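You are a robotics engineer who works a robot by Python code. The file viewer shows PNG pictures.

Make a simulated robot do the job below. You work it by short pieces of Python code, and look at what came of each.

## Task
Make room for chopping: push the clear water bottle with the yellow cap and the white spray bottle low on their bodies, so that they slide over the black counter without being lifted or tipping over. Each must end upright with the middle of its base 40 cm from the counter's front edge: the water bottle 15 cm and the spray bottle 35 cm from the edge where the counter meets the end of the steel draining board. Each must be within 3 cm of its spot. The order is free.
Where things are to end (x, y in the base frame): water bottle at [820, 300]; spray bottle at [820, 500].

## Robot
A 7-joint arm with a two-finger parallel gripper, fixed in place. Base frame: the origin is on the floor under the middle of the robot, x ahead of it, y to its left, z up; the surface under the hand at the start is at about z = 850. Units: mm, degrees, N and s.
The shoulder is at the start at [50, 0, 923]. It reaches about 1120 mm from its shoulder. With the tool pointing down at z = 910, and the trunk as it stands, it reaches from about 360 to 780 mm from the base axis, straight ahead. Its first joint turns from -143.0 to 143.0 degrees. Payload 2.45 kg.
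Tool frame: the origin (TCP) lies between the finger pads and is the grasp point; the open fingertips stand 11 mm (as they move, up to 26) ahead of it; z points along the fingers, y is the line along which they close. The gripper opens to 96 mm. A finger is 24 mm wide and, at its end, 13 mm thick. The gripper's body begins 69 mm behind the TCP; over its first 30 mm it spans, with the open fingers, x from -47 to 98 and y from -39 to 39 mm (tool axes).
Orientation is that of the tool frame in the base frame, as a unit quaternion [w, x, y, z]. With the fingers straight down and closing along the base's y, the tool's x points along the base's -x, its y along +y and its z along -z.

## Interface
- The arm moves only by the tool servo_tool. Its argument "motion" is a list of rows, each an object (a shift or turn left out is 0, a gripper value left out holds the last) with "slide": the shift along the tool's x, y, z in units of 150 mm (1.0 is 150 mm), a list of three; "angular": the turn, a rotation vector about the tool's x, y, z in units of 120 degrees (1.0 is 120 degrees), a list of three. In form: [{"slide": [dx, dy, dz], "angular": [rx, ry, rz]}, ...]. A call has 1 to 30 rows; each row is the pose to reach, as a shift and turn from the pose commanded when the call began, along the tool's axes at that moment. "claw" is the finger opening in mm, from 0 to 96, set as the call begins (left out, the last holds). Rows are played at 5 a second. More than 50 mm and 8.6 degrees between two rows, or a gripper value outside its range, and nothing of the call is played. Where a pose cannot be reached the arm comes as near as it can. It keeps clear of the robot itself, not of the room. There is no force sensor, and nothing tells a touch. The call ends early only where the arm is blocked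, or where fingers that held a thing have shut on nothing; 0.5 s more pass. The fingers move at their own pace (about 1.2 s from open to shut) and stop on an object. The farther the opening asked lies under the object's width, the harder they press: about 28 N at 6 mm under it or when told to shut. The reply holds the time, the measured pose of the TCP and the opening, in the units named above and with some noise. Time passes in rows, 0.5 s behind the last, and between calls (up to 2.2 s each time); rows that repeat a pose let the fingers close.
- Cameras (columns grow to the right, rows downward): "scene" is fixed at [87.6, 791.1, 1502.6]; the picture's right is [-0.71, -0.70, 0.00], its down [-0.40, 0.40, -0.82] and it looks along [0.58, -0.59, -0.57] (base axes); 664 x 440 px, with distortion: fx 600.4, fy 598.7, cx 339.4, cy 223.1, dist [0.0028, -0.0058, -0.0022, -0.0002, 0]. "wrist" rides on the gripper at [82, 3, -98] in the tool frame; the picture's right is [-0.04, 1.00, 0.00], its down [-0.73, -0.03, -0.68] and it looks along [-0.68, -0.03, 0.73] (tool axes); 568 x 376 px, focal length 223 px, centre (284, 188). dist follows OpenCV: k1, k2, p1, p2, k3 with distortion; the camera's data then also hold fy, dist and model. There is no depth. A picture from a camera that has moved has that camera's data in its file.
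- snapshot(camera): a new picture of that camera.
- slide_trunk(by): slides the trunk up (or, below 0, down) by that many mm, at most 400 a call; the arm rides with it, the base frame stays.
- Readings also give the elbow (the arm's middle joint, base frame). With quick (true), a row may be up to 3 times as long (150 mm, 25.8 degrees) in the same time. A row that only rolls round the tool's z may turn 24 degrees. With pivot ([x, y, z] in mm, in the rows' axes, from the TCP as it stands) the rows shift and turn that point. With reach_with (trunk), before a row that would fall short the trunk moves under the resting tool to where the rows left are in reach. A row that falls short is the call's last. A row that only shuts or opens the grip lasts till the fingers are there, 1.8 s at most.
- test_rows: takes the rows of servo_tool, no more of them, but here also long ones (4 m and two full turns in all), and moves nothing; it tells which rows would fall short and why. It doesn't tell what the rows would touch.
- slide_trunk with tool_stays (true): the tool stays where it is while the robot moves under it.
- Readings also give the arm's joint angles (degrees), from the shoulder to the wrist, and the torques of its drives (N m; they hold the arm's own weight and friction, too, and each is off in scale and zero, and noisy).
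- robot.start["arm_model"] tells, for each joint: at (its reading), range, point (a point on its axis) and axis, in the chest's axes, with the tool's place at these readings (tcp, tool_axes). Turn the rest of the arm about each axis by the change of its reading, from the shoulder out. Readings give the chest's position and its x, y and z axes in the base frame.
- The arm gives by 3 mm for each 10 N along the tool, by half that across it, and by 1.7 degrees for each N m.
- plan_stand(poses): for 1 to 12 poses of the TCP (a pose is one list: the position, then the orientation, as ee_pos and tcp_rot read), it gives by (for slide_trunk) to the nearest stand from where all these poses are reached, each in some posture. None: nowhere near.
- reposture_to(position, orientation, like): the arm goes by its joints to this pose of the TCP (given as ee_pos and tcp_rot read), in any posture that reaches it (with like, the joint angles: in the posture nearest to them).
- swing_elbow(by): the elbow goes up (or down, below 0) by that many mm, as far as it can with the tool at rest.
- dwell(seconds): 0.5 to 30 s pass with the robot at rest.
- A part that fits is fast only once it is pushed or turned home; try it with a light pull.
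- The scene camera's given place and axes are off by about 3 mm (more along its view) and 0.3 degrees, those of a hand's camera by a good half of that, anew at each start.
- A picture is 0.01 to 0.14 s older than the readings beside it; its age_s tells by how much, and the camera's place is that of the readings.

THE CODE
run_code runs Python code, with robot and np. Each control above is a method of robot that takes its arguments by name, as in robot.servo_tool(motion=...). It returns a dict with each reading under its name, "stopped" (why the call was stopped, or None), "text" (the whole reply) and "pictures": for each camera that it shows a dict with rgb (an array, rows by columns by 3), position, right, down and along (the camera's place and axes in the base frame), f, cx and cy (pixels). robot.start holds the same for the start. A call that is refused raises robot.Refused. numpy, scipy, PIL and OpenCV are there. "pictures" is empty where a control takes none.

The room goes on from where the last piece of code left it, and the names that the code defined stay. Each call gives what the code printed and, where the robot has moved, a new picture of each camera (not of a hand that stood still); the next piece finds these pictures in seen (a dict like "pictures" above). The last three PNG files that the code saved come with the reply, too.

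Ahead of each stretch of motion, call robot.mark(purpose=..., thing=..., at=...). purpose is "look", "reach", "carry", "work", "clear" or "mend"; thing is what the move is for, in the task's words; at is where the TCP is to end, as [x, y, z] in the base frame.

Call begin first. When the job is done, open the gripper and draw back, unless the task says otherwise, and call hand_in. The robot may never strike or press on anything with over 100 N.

Request:
begin()

```text
The code runs in /workdir/runs/start0.
time_s: 0.0
ee_pos: [510.0, 14.6, 1112.2]
tcp_rot: [0.001, 0.0, 1.0, 0.001]
grip_width: 96.2
joint angles: [-1.5, 5.2, -0.3, 21.3, 0.5, 26.4, 1.6]
joint torques: [-0.86, -14.96, -0.26, -5.66, -0.09, 0.16, -0.01]
elbow: [294.2, 10.1, 1451.1]
trunk travel left (down, up): [-583.0, 57.0]
chest position: [0.4, 0.5, 1008.1]
chest axes: [[1.0, -0.0002, 0.0], [0.0002, 1.0, -0.0001], [0.0, 0.0001, 1.0]]
at 0 s; pictures: scene, wrist
```

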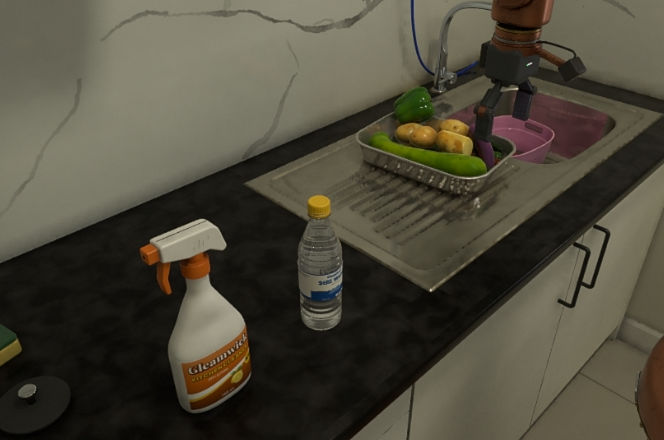

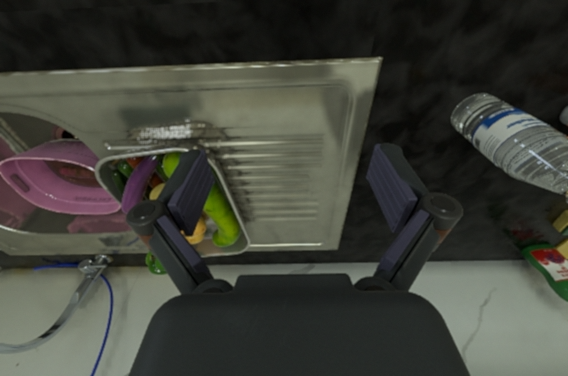

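```python
import cv2, json
from PIL import Image
S=robot.start
print({k:v for k,v in S.items() if k not in('pictures','text')})
for k,p in S['pictures'].items():
    print(k,{a:b for a,b in p.items() if a!='rgb'})
sc=S['pictures']['scene']
Image.fromarray(sc['rgb']).resize((1992,1320),Image.BICUBIC).save('scene3.png')
Image.fromarray(sc['rgb'][180:440,120:380]).resize((1300,1300),Image.BICUBIC).save('crop.png')
Image.fromarray(S['pictures']['wrist']['rgb']).resize((1704,1128),Image.BICUBIC).save('wrist3.png')
```

```text
{'stopped': None, 'time_s': 0.0, 'ee_pos': [510.0, 14.6, 1112.2], 'tcp_rot': [0.001, 0.0, 1.0, 0.001], 'grip_width': 96.2, 'joint angles': [-1.5, 5.2, -0.3, 21.3, 0.5, 26.4, 1.6], 'joint torques': [-0.86, -14.96, -0.26, -5.66, -0.09, 0.16, -0.01], 'elbow': [294.2, 10.1, 1451.1], 'trunk travel left (down, up)': [-583.0, 57.0], 'chest position': [0.4, 0.5, 1008.1], 'chest axes': [[1.0, -0.0002, 0.0], [0.0002, 1.0, -0.0001], [0.0, 0.0001, 1.0]], 'arm_model': {'at': [-1.53, 5.19, -0.25, 21.32, 0.5, 26.39, 1.58], 'range': [[-141.0, 141.0], [-24.0, 37.0], [-36.0, 36.0], [-17.0, 37.0], [-164.0, 164.0], [-39.0, 39.0], [-172.0, 172.0]], 'point': [[50.0, -0.1, -84.9], [68.8, 0.4, 138.0], [106.2, 1.7, 272.3], [294.4, 8.6, 444.6], [362.8, 10.5, 431.5], [510.0, 14.5, 315.3], [510.0, 14.5, 255.3]], 'axis': [[0.0, 0.0001, -1.0], [-0.08, 2.9989, 0.0003], [1.926, 0.0514, -0.5366], [-0.1161, 3.9982, -0.0336], [0.9818, 0.0269, -0.1879], [-0.0821, 2.9989, 0.0006], [-0.0001, 0.0002, -1.0]], 'slides': [False, False, False, False, False, False, False], 'tcp': [509.9, 14.6, 103.7], 'tool_axes': [[-1.0, 0.0002, 0.0001], [0.0002, 1.0, 0.0002], [-0.0001, 0.0002, -1.0]]}}
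scene {'position': array([  87.6,  791.1, 1502.6]), 'right': array([-0.7104, -0.7038,  0.    ]), 'down': array([-0.3984,  0.4022, -0.8243]), 'along': array([ 0.5801, -0.5856, -0.5661]), 'f': 600.4, 'cx': 339.4, 'cy': 223.1, 'fy': 598.7, 'dist': array([ 0.0028, -0.0058, -0.0022, -0.0002,  0.    ]), 'model': 'radial', 'age_s': 0.092}
wrist {'position': array([ 429. ,   16.8, 1209.5]), 'right': array([ 3.980e-02,  9.992e-01, -3.000e-04]), 'down': array([ 0.7338, -0.029 ,  0.6788]), 'along': array([ 0.6782, -0.0272, -0.7344]), 'f': 223.0, 'cx': 284.0, 'cy': 188.0, 'age_s': 0.107}
at 0 s; pictures: scene3.png, crop.png, wrist3.png
```

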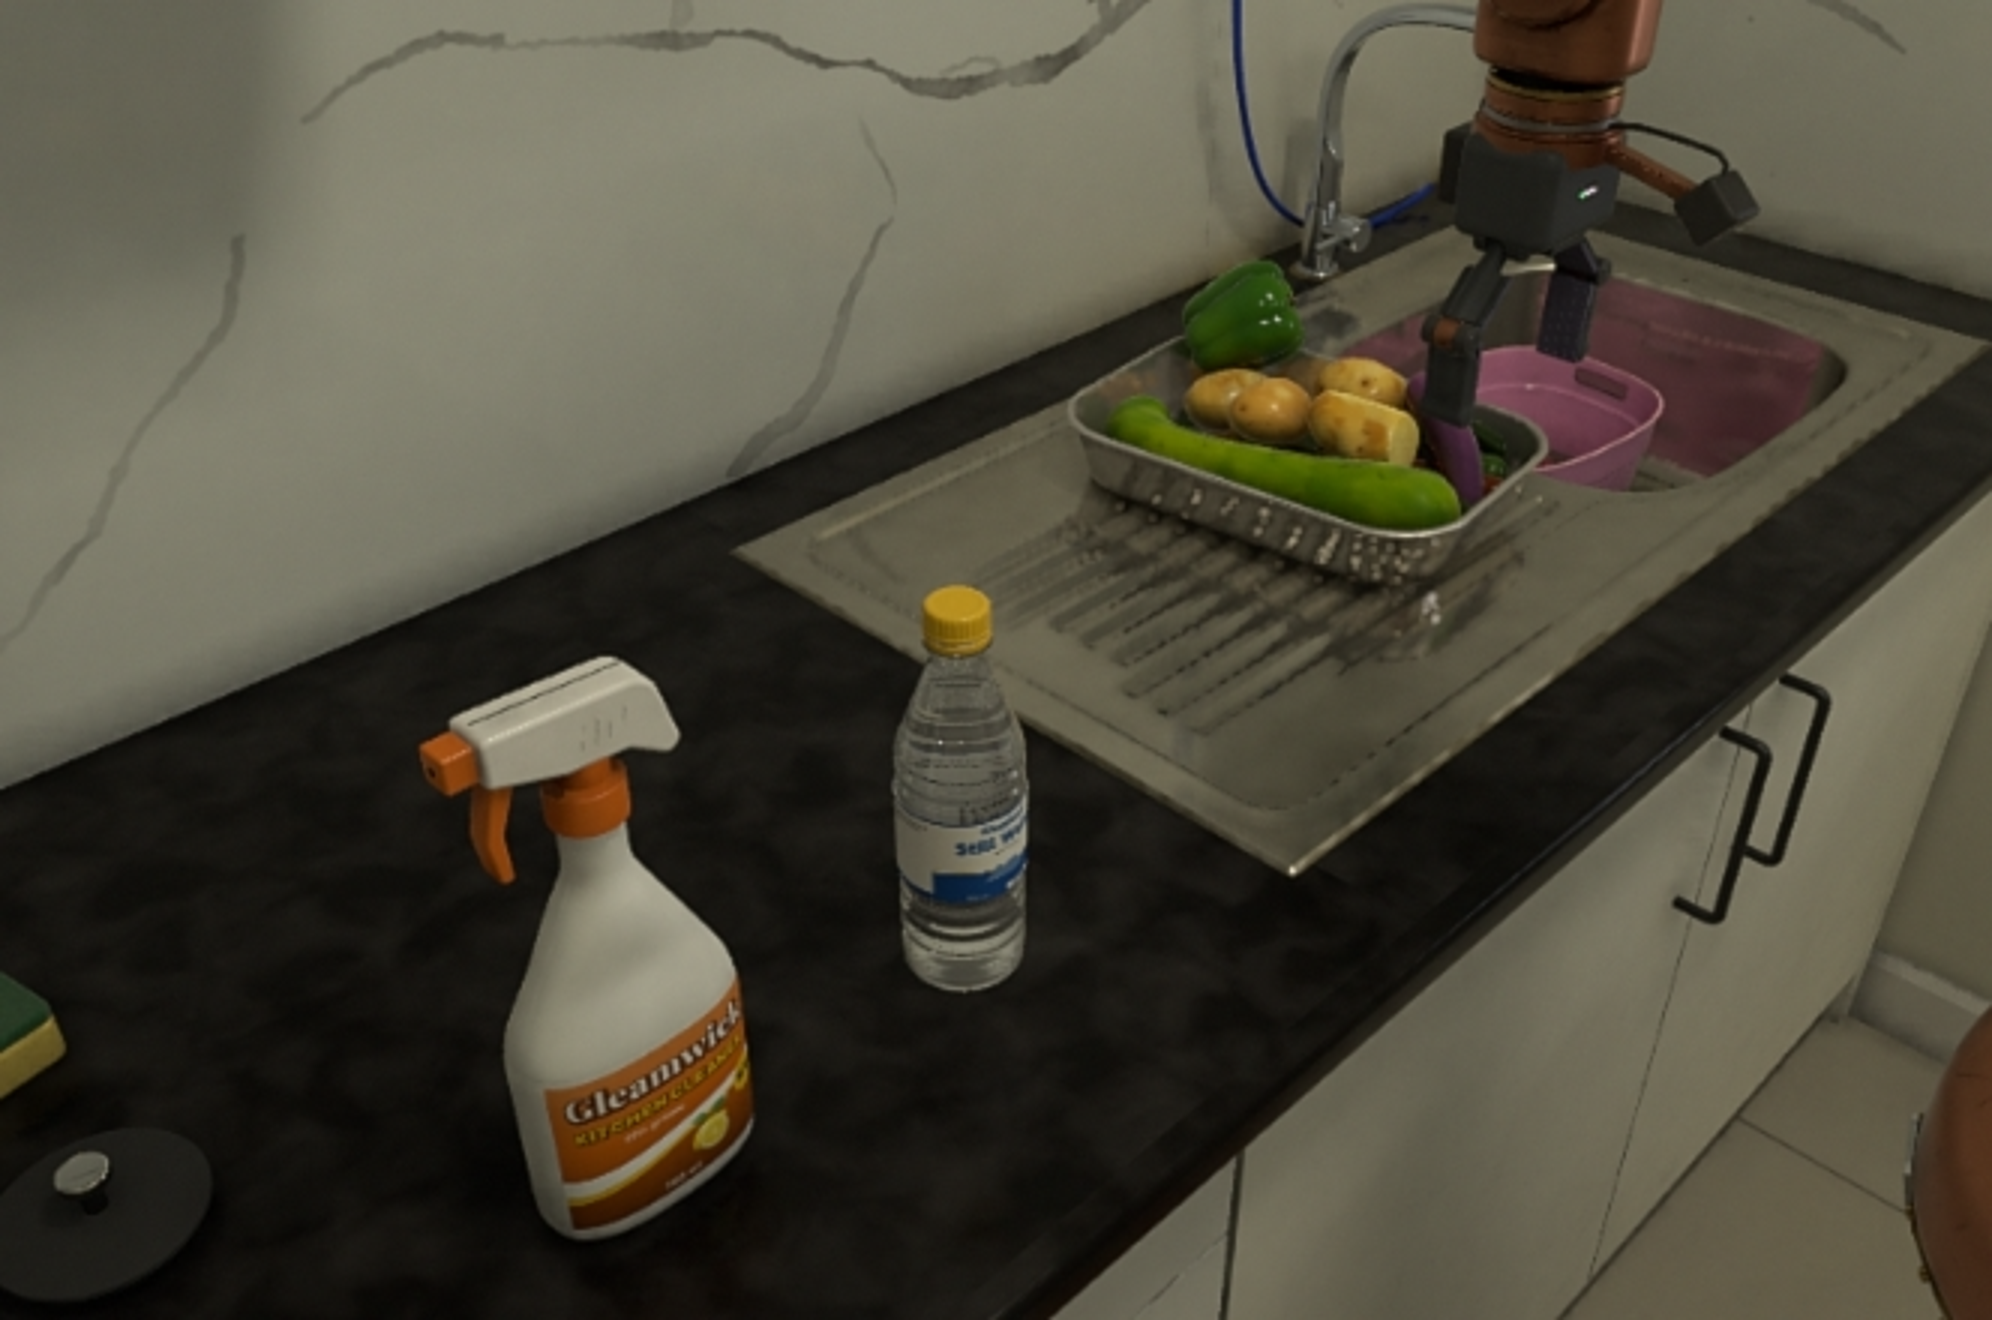

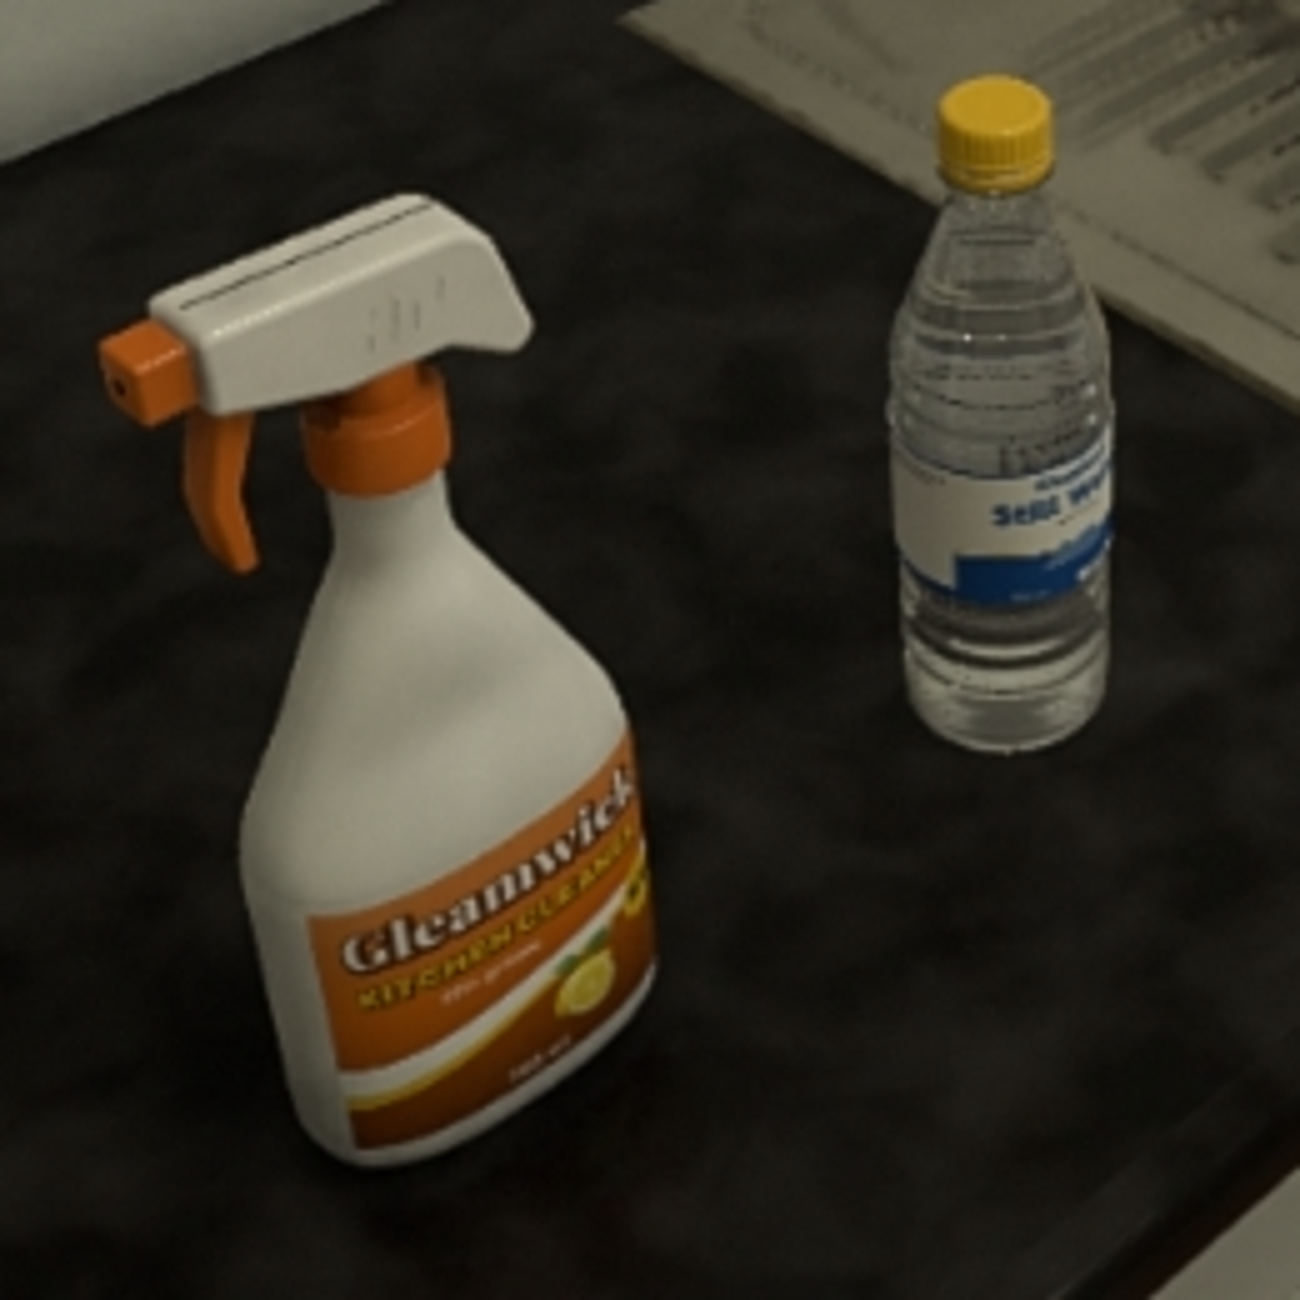

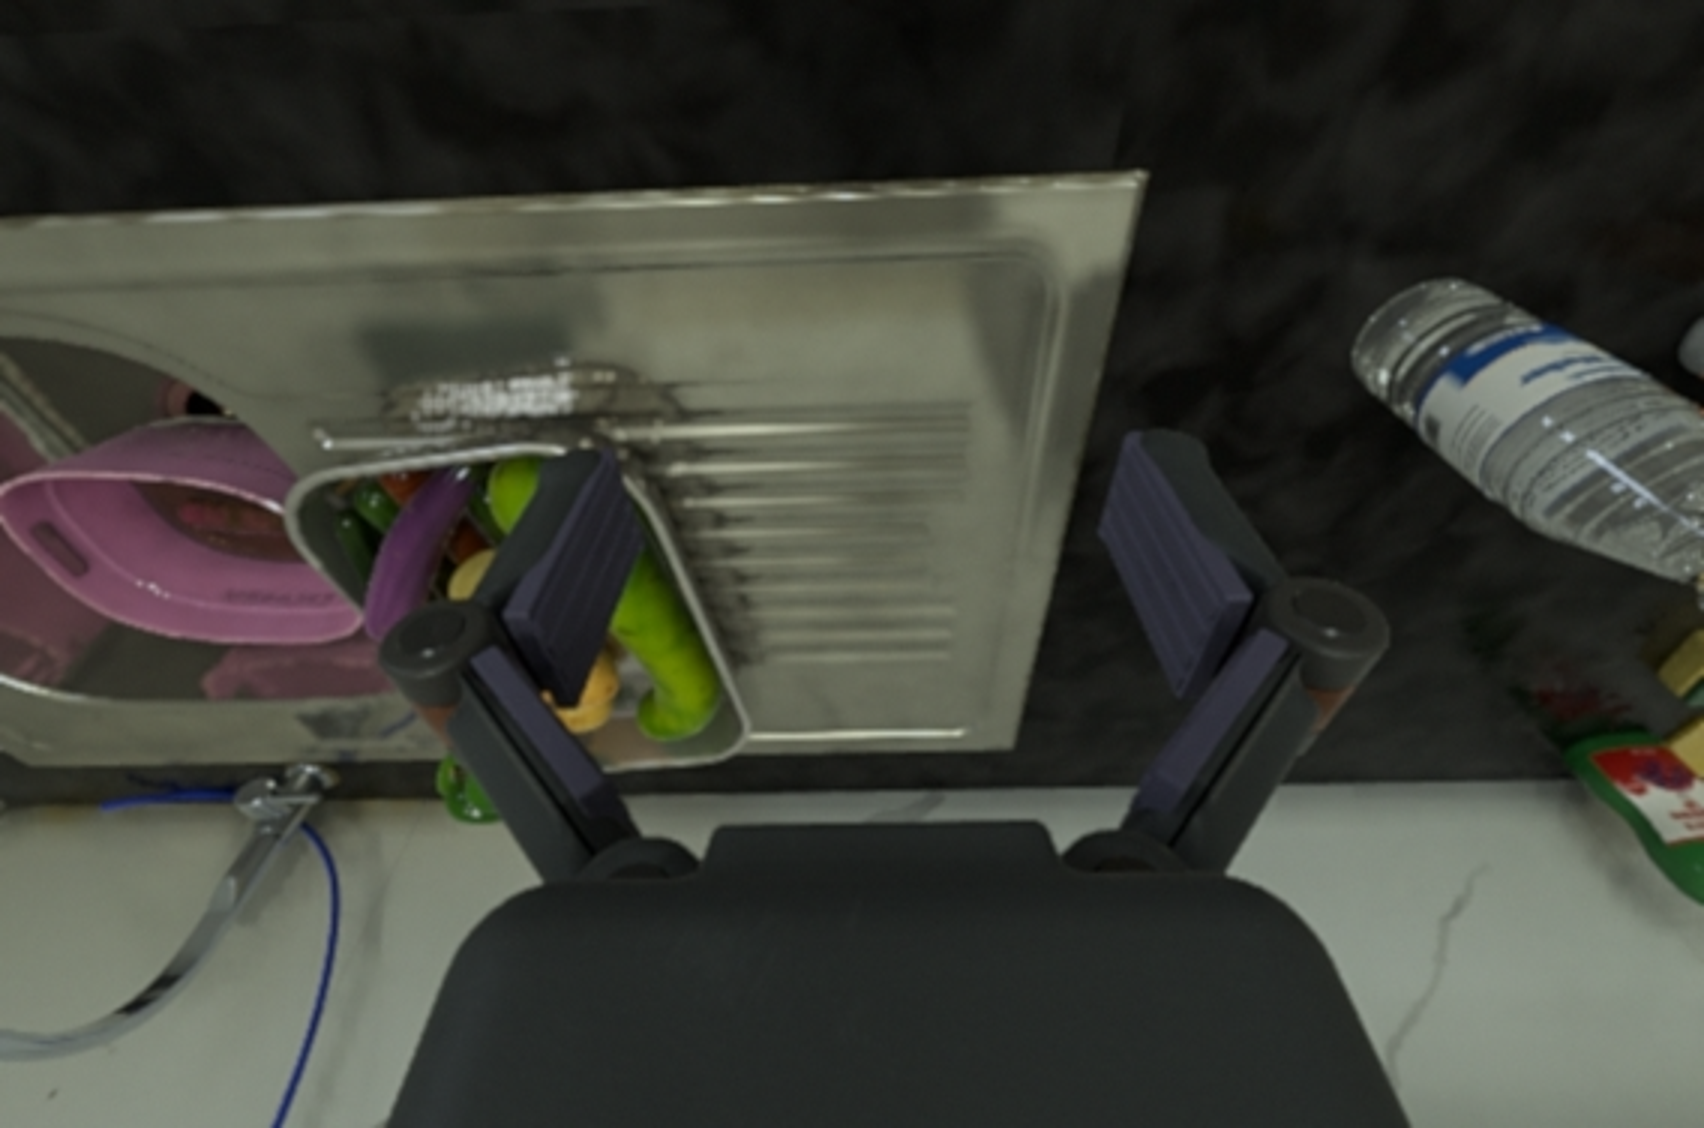

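```python
def Kof(p):
    return np.array([[p['f'],0,p['cx']],[0,p.get('fy',p['f']),p['cy']],[0,0,1.]]), np.array(p.get('dist',np.zeros(5)),float)
def Rof(p):
    R=np.array([p['right'],p['down'],p['along']],float)
    return R
def ray(p,u,v):
    K,d=Kof(p)
    n=cv2.undistortPoints(np.array([[[u,v]]],float),K,d)[0,0]
    r=Rof(p).T@np.array([n[0],n[1],1]); return r/np.linalg.norm(r)
def onz(p,u,v,z=850):
    r=ray(p,u,v); o=np.array(p['position']); return o+r*(z-o[2])/r[2]
def proj(p,P):
    K,d=Kof(p); P=np.atleast_2d(np.array(P,float))
    c=(P-p['position'])@Rof(p).T
    return cv2.projectPoints(c,np.zeros(3),np.zeros(3),K,d)[0][:,0]
def tri(obs):
    A=np.zeros((3,3));b=np.zeros(3)
    for p,u,v in obs:
        r=ray(p,u,v);M=np.eye(3)-np.outer(r,r);A+=M;b+=M@p['position']
    X=np.linalg.solve(A,b)
    return X,[np.round(proj(p,X)[0]-[u,v],1) for p,u,v in obs]
wr=S['pictures']['wrist']
t3=lambda U,V:((U+.5)/3-.5,(V+.5)/3-.5)
np.set_printoptions(precision=1,suppress=True)
print('corner front',tri([(sc,*t3(1293,877)),(wr,*t3(1148,171))]))
print('corner back',tri([(sc,*t3(731,551)),(wr,*t3(1013,749))]))
for n,(U,V) in dict(cf=(1293,877),cb=(731,551),edge1=(1030,1300),edge2=(1700,730),wall=(0,790),wall2=(730,480),water_front=(965,992),waterc=(964,950),spray_l=(580,1240),spray_r=(752,1135),lid=(100,1215),lidr=(213,1180),sponge=(66,1055),sponge2=(0,1097)).items():
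    print(n,onz(sc,*t3(U,V)))
for n,(U,V) in dict(green=(1565,745),green2=(1640,735),sponge=(1660,680),water=(1420,350),spray=(1680,350)).items():
    print(n,onz(wr,*t3(U,V)))
print(proj(sc,[[820,300,850],[820,500,850],[420,300,850]]))
```

```text
corner front (array([510.7, 152.6, 849.6]), [array([-1. , -0.6]), array([-0.2, -1.5])])
corner back (array([1011.4,  150.6,  848.8]), [array([-0.3, -0.8]), array([ 0. , -0.6])])
cf [508.3 153.1 850. ]
cb [1006.5  153.4  850. ]
edge1 [420. 449. 850.]
edge2 [ 415.3 -130.1  850. ]
wall [1090.3  622.7  850. ]
wall2 [1090.9   89.   850. ]
water_front [572.1 341.1 850. ]
waterc [594.7 320.1 850. ]
spray_l [581.6 565.7 850. ]
spray_r [575.  475.7 850. ]
lid [744.  708.2 850. ]
lidr [727.3 664.  850. ]
sponge [851.9 680.  850. ]
sponge2 [846.7 713.  850. ]
green [1026.8  686.5  850. ]
green2 [1011.8  746.3  850. ]
sponge [924.8 699.1 850. ]
water [608.6 329.6 850. ]
spray [614.5 476.  850. ]
[[242.5 250. ]
 [143.1 303. ]
 [416.7 369.4]]
at 0 s; pictures: none, as the robot has not moved
```

```python
def overlay(p,curves,box,s,name,gain=1.0):
    x0,y0,x1,y1=box
    im=np.array(Image.fromarray(p['rgb'][y0:y1,x0:x1]).resize(((x1-x0)*s,(y1-y0)*s),Image.BICUBIC))
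    im=(255*(im/255.)**(1/gain)).astype(np.uint8).copy()
    for c in curves:
        q=(proj(p,c)-[x0,y0]+.5)*s-.5
        cv2.polylines(im,[np.round(q*16).astype(np.int32)],False,(0,255,255),1,cv2.LINE_AA,4)
    Image.fromarray(im).save(name)
def sup(x,y,z,a,b=None,yaw=0,n=2):
    b=b or a; t=np.linspace(0,2*np.pi,73)
    X=a*np.sign(np.cos(t))*abs(np.cos(t))**(2/n);Y=b*np.sign(np.sin(t))*abs(np.sin(t))**(2/n)
    c,s=np.cos(np.radians(yaw)),np.sin(np.radians(yaw))
    return np.c_[x+c*X-s*Y,y+s*X+c*Y,np.full(73,z)]
c5=lambda U,V:(120+(U+.5)/5-.5,180+(V+.5)/5-.5)
for z in (1040,1050,1060,1070): print(z,onz(sc,*c5(996,106),z))
for z in (1030,1040,1050,1060,1070): print('collar',z,onz(sc,*c5(378,440),z))
for z in (1090,1100,1110,1120): print('top seam',z,onz(sc,*c5(182,307),z),onz(sc,*c5(432,204),z))
for U,V in [(300,1130),(345,1163),(400,1163),(470,1135),(550,1090),(620,1040),(655,990)]: print(onz(sc,*c5(U,V),851))
overlay(sc,[sup(594,319,851,30),sup(594,319,860,32.5),sup(594,319,980,32.5),sup(594,319,1060,15),sup(598,518,852,28,50,0,2.6),sup(598,518,960,29,53,0,2.6),sup(598,518,1050,16)],(120,180,380,440),5,'crop.png',1.5)
overlay(wr,[sup(594,319,851,30),sup(594,319,860,32.5),sup(594,319,980,32.5),sup(594,319,1060,15),sup(598,518,852,28,50,0,2.6)],(400,60,568,320),5,'wcrop.png',1.5)
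```

```text
1040 [ 622.7  293.1 1040. ]
1050 [ 611.1  303.8 1050. ]
1060 [ 599.6  314.6 1060. ]
1070 [ 588.   325.4 1070. ]
collar 1030 [ 630.7  499.9 1030. ]
collar 1040 [ 619.2  506.1 1040. ]
collar 1050 [ 607.7  512.2 1050. ]
collar 1060 [ 596.2  518.4 1060. ]
collar 1070 [ 584.7  524.6 1070. ]
top seam 1090 [ 635.8  540.7 1090. ] [ 630.2  474.9 1090. ]
top seam 1100 [ 622.5  546.8 1100. ] [ 617.   482.6 1100. ]
top seam 1110 [ 609.2  552.9 1110. ] [ 603.9  490.2 1110. ]
top seam 1120 [ 595.9  558.9 1120. ] [ 590.7  497.9 1120. ]
[603.5 571.8 851. ]
[586.  569.4 851. ]
[575.8 559.2 851. ]
[570.2 541.  851. ]
[567.2 517.  851. ]
[567.4 493.2 851. ]
[574.5 475.4 851. ]
at 0 s; pictures: crop.png, wcrop.png
```

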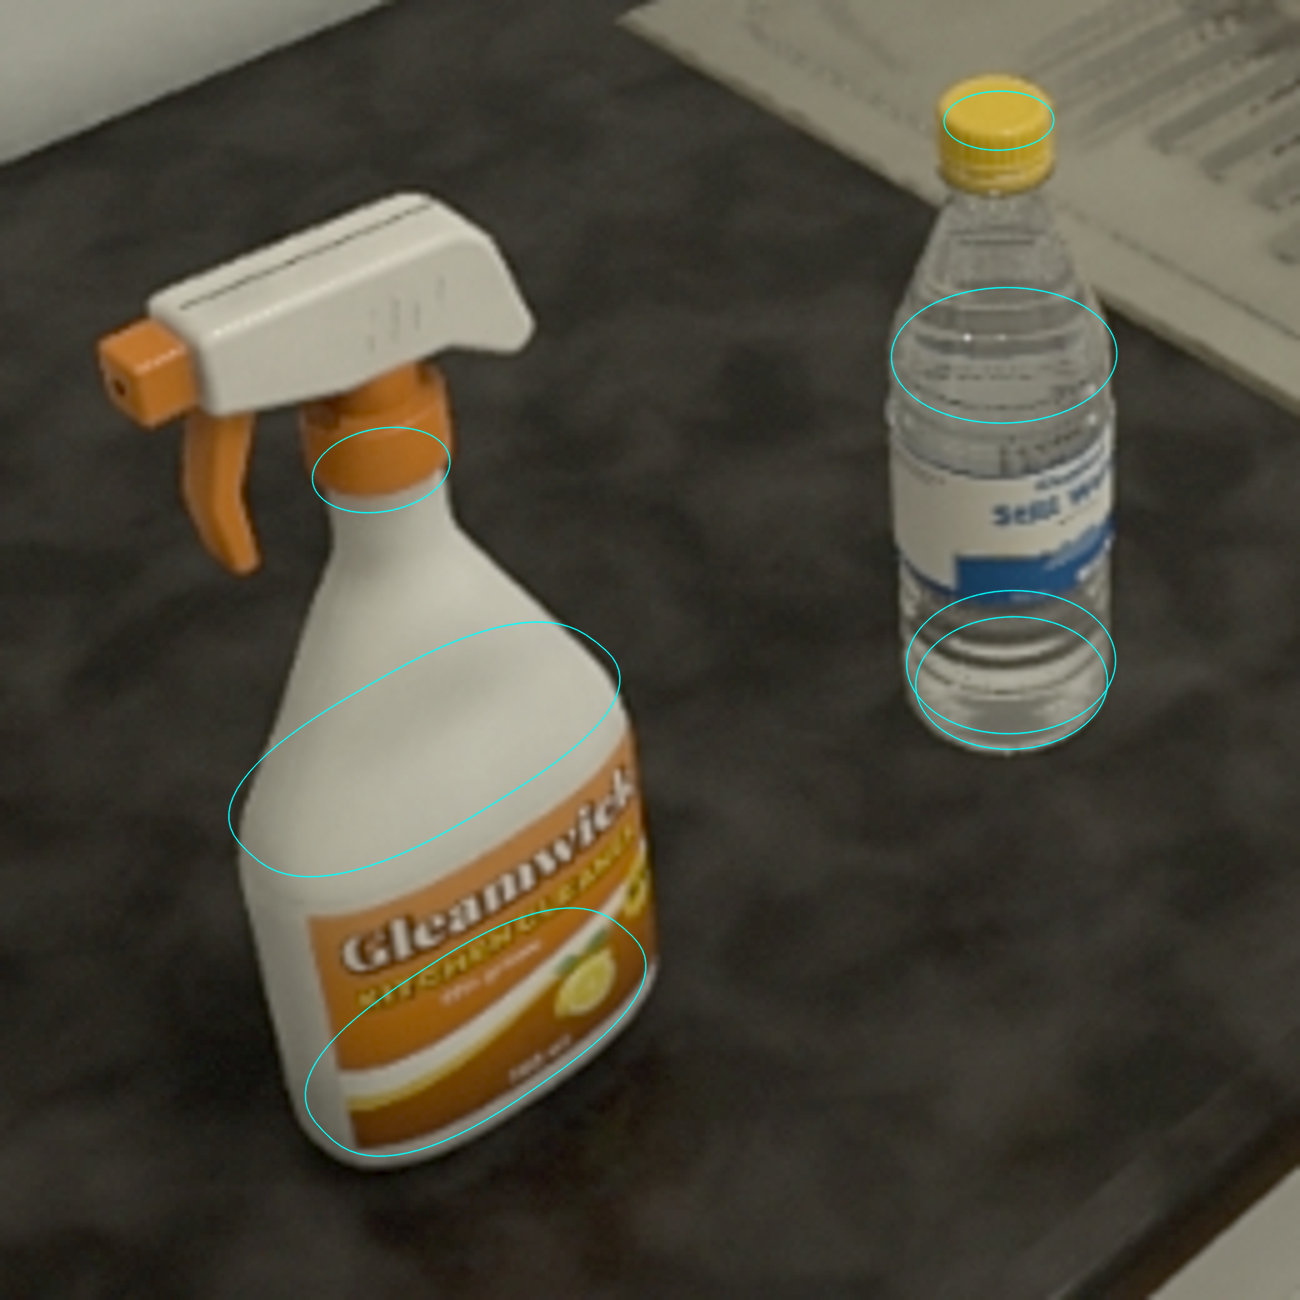

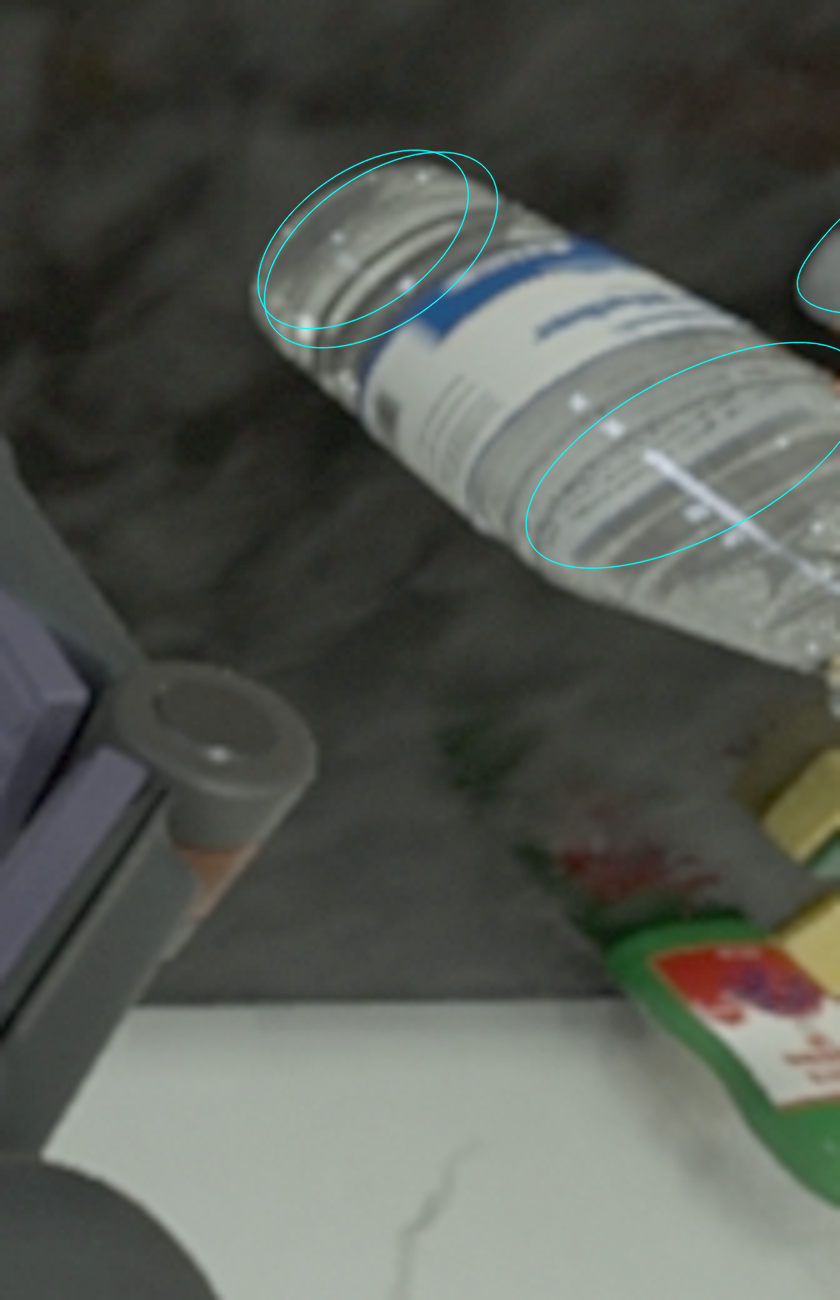

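```python
from scipy.spatial.transform import Rotation as Ro, Slerp
def Rtool(a,yaw):
    a=np.radians(a)
    R=np.array([[-np.cos(a),0,-np.sin(a)],[0,1,0],[np.sin(a),0,-np.cos(a)]]).T
    return Ro.from_euler('z',yaw,degrees=True)*Ro.from_matrix(R)
def q(R):
    x=R.as_quat(); return [float(x[3]),float(x[0]),float(x[1]),float(x[2])]
def fromq(w): return Ro.from_quat([w[1],w[2],w[3],w[0]])
for a in (35,40,45,50):
    R=Rtool(a,-5)
    for nm,ps in dict(w=[[520,326,886],[770,304,886]],s=[[520,527,886],[770,504,886]],all=[[510,326,886],[775,304,886],[510,527,886],[780,504,886]]).items():
        r=robot.plan_stand(poses=[p+q(R) for p in ps]); print(a,nm,r['text'])
```

```text
35 w by: 0.0
35 s by: None
35 all by: None
40 w by: 0.0
40 s by: None
40 all by: None
45 w by: 0.0
45 s by: None
45 all by: None
50 w by: 0.0
50 s by: 0.0
50 all by: 0.0
at 0 s; pictures: scene, wrist
```

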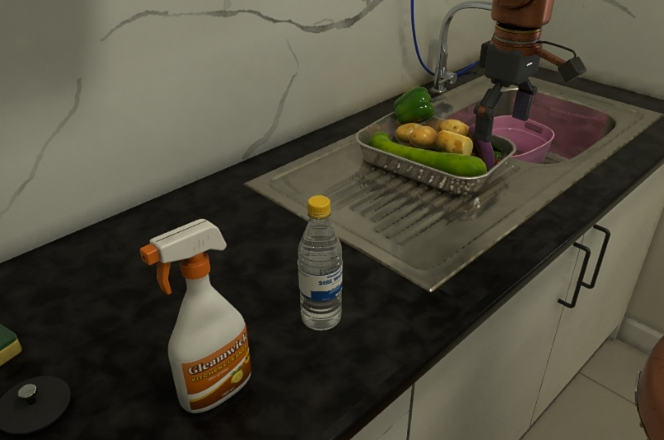

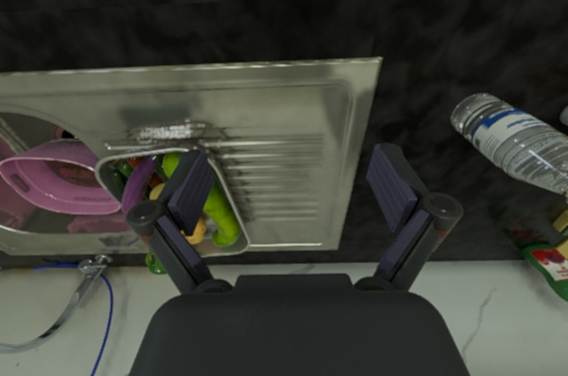

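```python
for a in (46,48,50,52,55):
    R=Rtool(a,-5)
    print(a,[(x,robot.plan_stand(poses=[[x,505,886]+q(R)])['text']) for x in (760,770,780,790,800)])
cur_p=np.array(S['ee_pos']);cur_R=fromq(S['tcp_rot'])
def rows_of(poses,p0=None,R0=None):
    p0=cur_p if p0 is None else p0; R0=cur_R if R0 is None else R0
    return [dict(slide=(R0.inv().apply(np.array(p,float)-p0)/150).tolist(),angular=((R0.inv()*R).as_rotvec(degrees=True)/120).tolist()) for p,R in poses]
R=Rtool(50,-5)
path=[([495,200,1010],Rtool(30,-3)),([500,327,900],R),([525,325,886],R),([768,304,886],R),([500,327,900],R),([500,528,900],R),([525,526,886],R),([768,505,886],R),([680,512,950],R)]
print(robot.test_rows(motion=rows_of(path))['text'])
path=[([480,250,1010],Rtool(30,-3)),([500,528,900],R),([525,526,886],R),([768,505,886],R),([500,528,900],R),([500,327,900],R),([525,325,886],R),([768,304,886],R),([680,312,950],R)]
print(robot.test_rows(motion=rows_of(path)))
```

```text
46 [(760, 'by: 0.0'), (770, 'by: 0.0'), (780, 'by: None'), (790, 'by: None'), (800, 'by: None')]
48 [(760, 'by: 0.0'), (770, 'by: 0.0'), (780, 'by: None'), (790, 'by: None'), (800, 'by: None')]
50 [(760, 'by: 0.0'), (770, 'by: 0.0'), (780, 'by: 0.0'), (790, 'by: None'), (800, 'by: None')]
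52 [(760, 'by: 0.0'), (770, 'by: 0.0'), (780, 'by: 0.0'), (790, 'by: None'), (800, 'by: None')]
55 [(760, 'by: 0.0'), (770, 'by: 0.0'), (780, 'by: 0.0'), (790, 'by: 0.0'), (800, 'by: None')]
every row is in reach
{'stopped': None, 'text': 'every row is in reach', 'every row is in reach': '', 'pictures': {}}
at 0 s; pictures: scene, wrist
```

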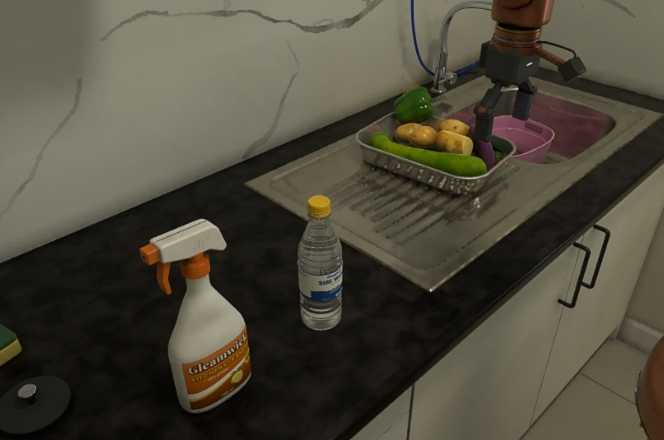

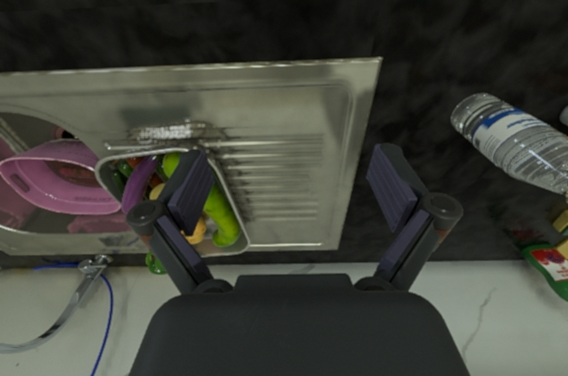

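```python
def tp(P): return cur_p+cur_R.apply(P)
Image.fromarray((255*(np.array(Image.fromarray(sc['rgb'][0:150,460:610]).resize((1200,1200),Image.BICUBIC))/255.)**.6).astype(np.uint8)).save('hand.png')
for U,V in [(1675,207),(1700,245),(1757,208),(1733,170),(1735,225),(1710,185),(1725,155)]:
    r=ray(sc,*t3(U,V));o=sc['position']
    out=[]
    for y in (2,17,32):
        P=o+r*(y-o[1])/r[1]; T=cur_R.inv().apply(P-cur_p); out.append((np.round(T),round(Rtool(50,0).apply(T)[2])))
    print(U,V,out)
```

```text
1675 207 [(array([ 68., -12., -95.]), 9), (array([  75.,    3., -100.]), 7), (array([  81.,   18., -106.]), 6)]
1700 245 [(array([ 84., -12., -81.]), -12), (array([ 90.,   3., -87.]), -13), (array([ 97.,  18., -93.]), -14)]
1757 208 [(array([ 106.,  -12., -104.]), -14), (array([ 112.,    3., -110.]), -15), (array([ 118.,   18., -115.]), -16)]
1733 170 [(array([  91.,  -12., -118.]), 6), (array([  97.,    3., -123.]), 5), (array([ 104.,   18., -128.]), 3)]
1735 225 [(array([ 98., -12., -94.]), -14), (array([ 104.,    3., -100.]), -15), (array([ 110.,   18., -105.]), -17)]
1710 185 [(array([  82.,  -12., -109.]), 7), (array([  89.,    3., -114.]), 6), (array([  95.,   18., -119.]), 4)]
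1725 155 [(array([  86.,  -12., -123.]), 14), (array([  92.,    3., -129.]), 12), (array([  99.,   18., -134.]), 10)]
at 0 s; pictures: hand.png
```

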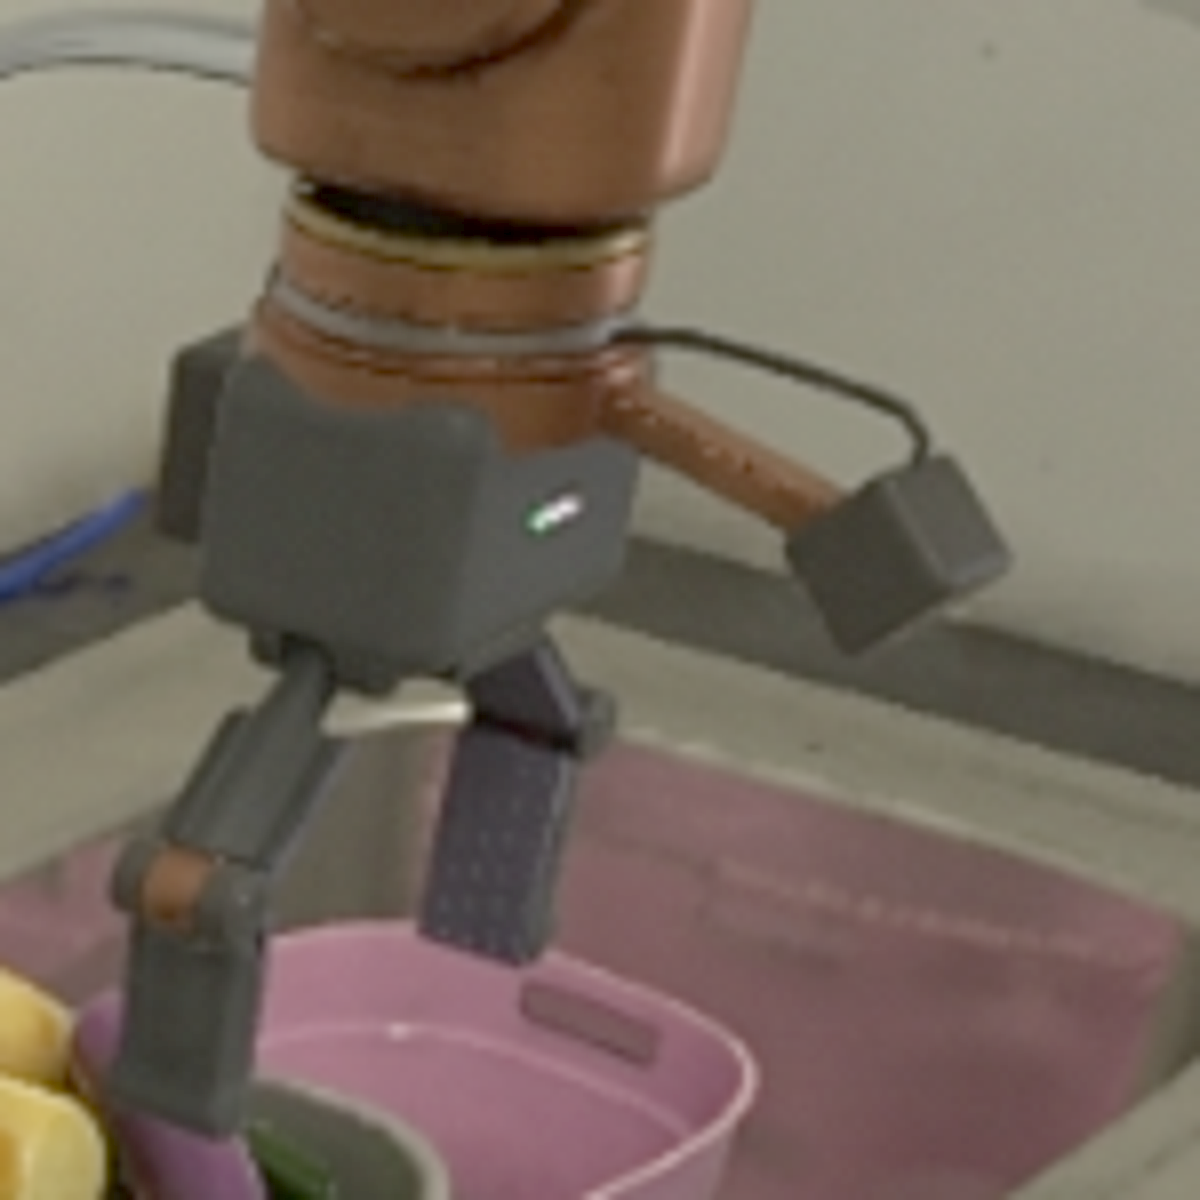

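```python
cur_p=np.array([510.0,14.6,1112.1]);cur_R=Rtool(0,0)
def bez(P,t):
    P=[np.array(p,float) for p in P]
    while len(P)>1: P=[a*(1-t)+b*t for a,b in zip(P[:-1],P[1:])]
    return P[0]
def prof(n,ramp=3):
    v=np.array([min(1,(i+.5)/ramp,(n-i-.5)/ramp) for i in range(n)]); return np.cumsum(v)/v.sum()
def curve(ctrl,R1,n,ramp=3,rot_end=1.0):
    ts=np.linspace(0,1,400);pts=np.array([bez([cur_p]+ctrl,t) for t in ts])
    L=np.r_[0,np.cumsum(np.linalg.norm(np.diff(pts,axis=0),axis=1))]
    sl=Slerp([0,1],Ro.concatenate([cur_R,R1]))
    return [(np.array([np.interp(s*L[-1],L,pts[:,k]) for k in range(3)]),sl(min(1,s/rot_end))) for s in prof(n,ramp)]
def go(poses,claw=None):
    global cur_p,cur_R
    kw={} if claw is None else dict(claw=claw)
    r=robot.servo_tool(motion=rows_of(poses),**kw)
    print(r['text'])
    if r['stopped'] is None: cur_p,cur_R=np.array(poses[-1][0]),poses[-1][1]
    else: cur_p,cur_R=np.array(r['ee_pos']),fromq(r['tcp_rot'])
    print('cmd',cur_p,'rot err',(cur_R.inv()*fromq(r['tcp_rot'])).as_rotvec(degrees=True))
    return r
RP=Rtool(50,-5)
ps=curve([[500,170,1070],[455,331,905],[519,325.5,884]],RP,16,4,0.9)
for p,R in ps: print(p, p+R.apply([-12,0,25]), p+R.apply([-47,0,-69]))
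t=robot.test_rows(motion=rows_of(ps))['text'];print(t)
if t.startswith('every'):
    robot.mark(purpose='reach',thing='water bottle',at=[519,325.5,884])
    r=go(ps,claw=36)
```

```text
[ 509.7   18.7 1111. ] [ 522.    18.7 1086.1] [ 556.    18.7 1180.4]
[ 508.8   30.8 1107.3] [ 521.8   30.7 1082.8] [ 553.    30.8 1178.1]
[ 507.1   50.7 1100.2] [ 521.3   50.5 1076.4] [ 547.7   50.6 1173.2]
[ 504.3   77.9 1088.7] [ 520.2   77.6 1066. ] [ 539.6   77.8 1164.4]
[ 500.8  108.1 1073.7] [ 518.5  107.5 1052.3] [ 529.9  108.  1152. ]
[ 497.2  137.4 1056.9] [ 516.5  136.6 1037. ] [ 519.9  137.4 1137.3]
[ 493.6  165.8 1038.7] [ 514.5  164.8 1020.5] [ 509.7  165.9 1120.6]
[ 490.4  193.3 1019.2] [ 512.6  192.1 1002.7] [ 499.8  193.7 1102.2]
[487.6 220.1 998.6] [511.1 218.6 983.9] [ 490.3  220.7 1082. ]
[485.8 246.  976.8] [510.3 244.3 964.1] [ 481.8  246.9 1060.2]
[485.4 271.  953.9] [510.9 269.1 943.2] [ 474.7  272.2 1036.6]
[487.7 294.7 929.7] [514.  292.5 921.1] [ 470.4  296.3 1011.4]
[494.2 313.4 907.7] [521.  311.  900.8] [471.7 315.3 988.1]
[504.8 323.3 892.5] [531.5 321.  885.6] [482.2 325.3 972.8]
[515.1 325.6 885.5] [541.8 323.3 878.7] [492.5 327.6 965.9]
[519.  325.5 884. ] [545.8 323.2 877.1] [496.4 327.5 964.4]
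every row is in reach
time_s: 3.7
ee_pos: [520.9, 325.2, 883.1]
tcp_rot: [0.423, 0.04, 0.905, -0.018]
grip_width: 36.0
joint angles: [-36.6, 11.8, -36.7, 28.9, 17.0, 2.6, 82.0]
joint torques: [-1.47, -15.32, 3.29, -0.74, -0.31, 0.19, -0.06]
elbow: [149.3, 329.3, 1190.9]
joints allow a turn about the tool's z of: [90.0, -330.0]
trunk travel left (down, up): [-583.0, 57.0]
chest position: [0.4, 0.6, 1008.1]
chest axes: [[1.0, 0.0001, 0.0], [-0.0001, 1.0, -0.0002], [0.0, 0.0002, 1.0]]
cmd [519.  325.5 884. ] rot err [-0.  -0.1  0.1]
at 4 s; pictures: scene, wrist
```

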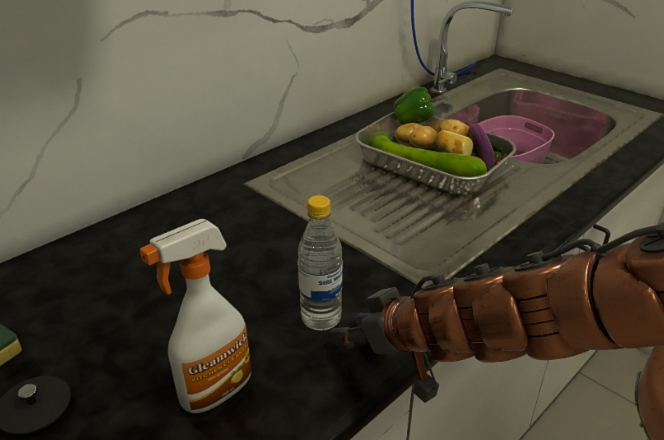

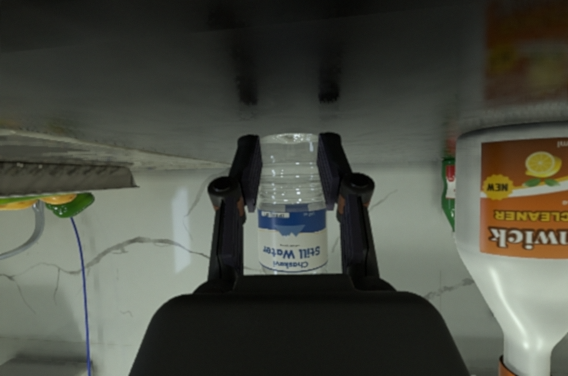

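```python
w1=seen['wrist'];s1=seen['scene']
print({a:b for a,b in w1.items() if a!='rgb'})
def fingers(r,zt=24):
    p=np.array(r['ee_pos']);R=fromq(r['tcp_rot']);h=r['grip_width']/2
    return [p+R.apply([[-12,s*h,zt],[12,s*h,zt],[12,s*(h+13),zt],[-12,s*(h+13),zt],[-12,s*h,zt]]) for s in(1,-1)]
def wat(x,y): return [sup(x,y,851,28),sup(x,y,877,32),sup(x,y,930,32),sup(x,y,1064,15.5)]
def spr(x,y,yaw): return [sup(x,y,853,28,51,yaw,2.6),sup(x,y,950,30,53,yaw,2.6),sup(x,y,1058,17)]
overlay(w1,wat(596,319)+fingers(r)+spr(597,520,-5),(190,70,568,376),4,'wcrop.png',1.6)
overlay(s1,wat(596,319)+fingers(r)+spr(597,520,-5),(130,180,440,440),5,'crop.png',1.6)
```

```text
{'position': array([395.4, 338.6, 884.5]), 'right': array([0.1, 1. , 0. ]), 'down': array([-0.1, -0. ,  1. ]), 'along': array([ 1. , -0.1,  0.1]), 'f': 223.0, 'cx': 284.0, 'cy': 188.0, 'age_s': 0.102}
at 4 s; pictures: wcrop.png, crop.png
```

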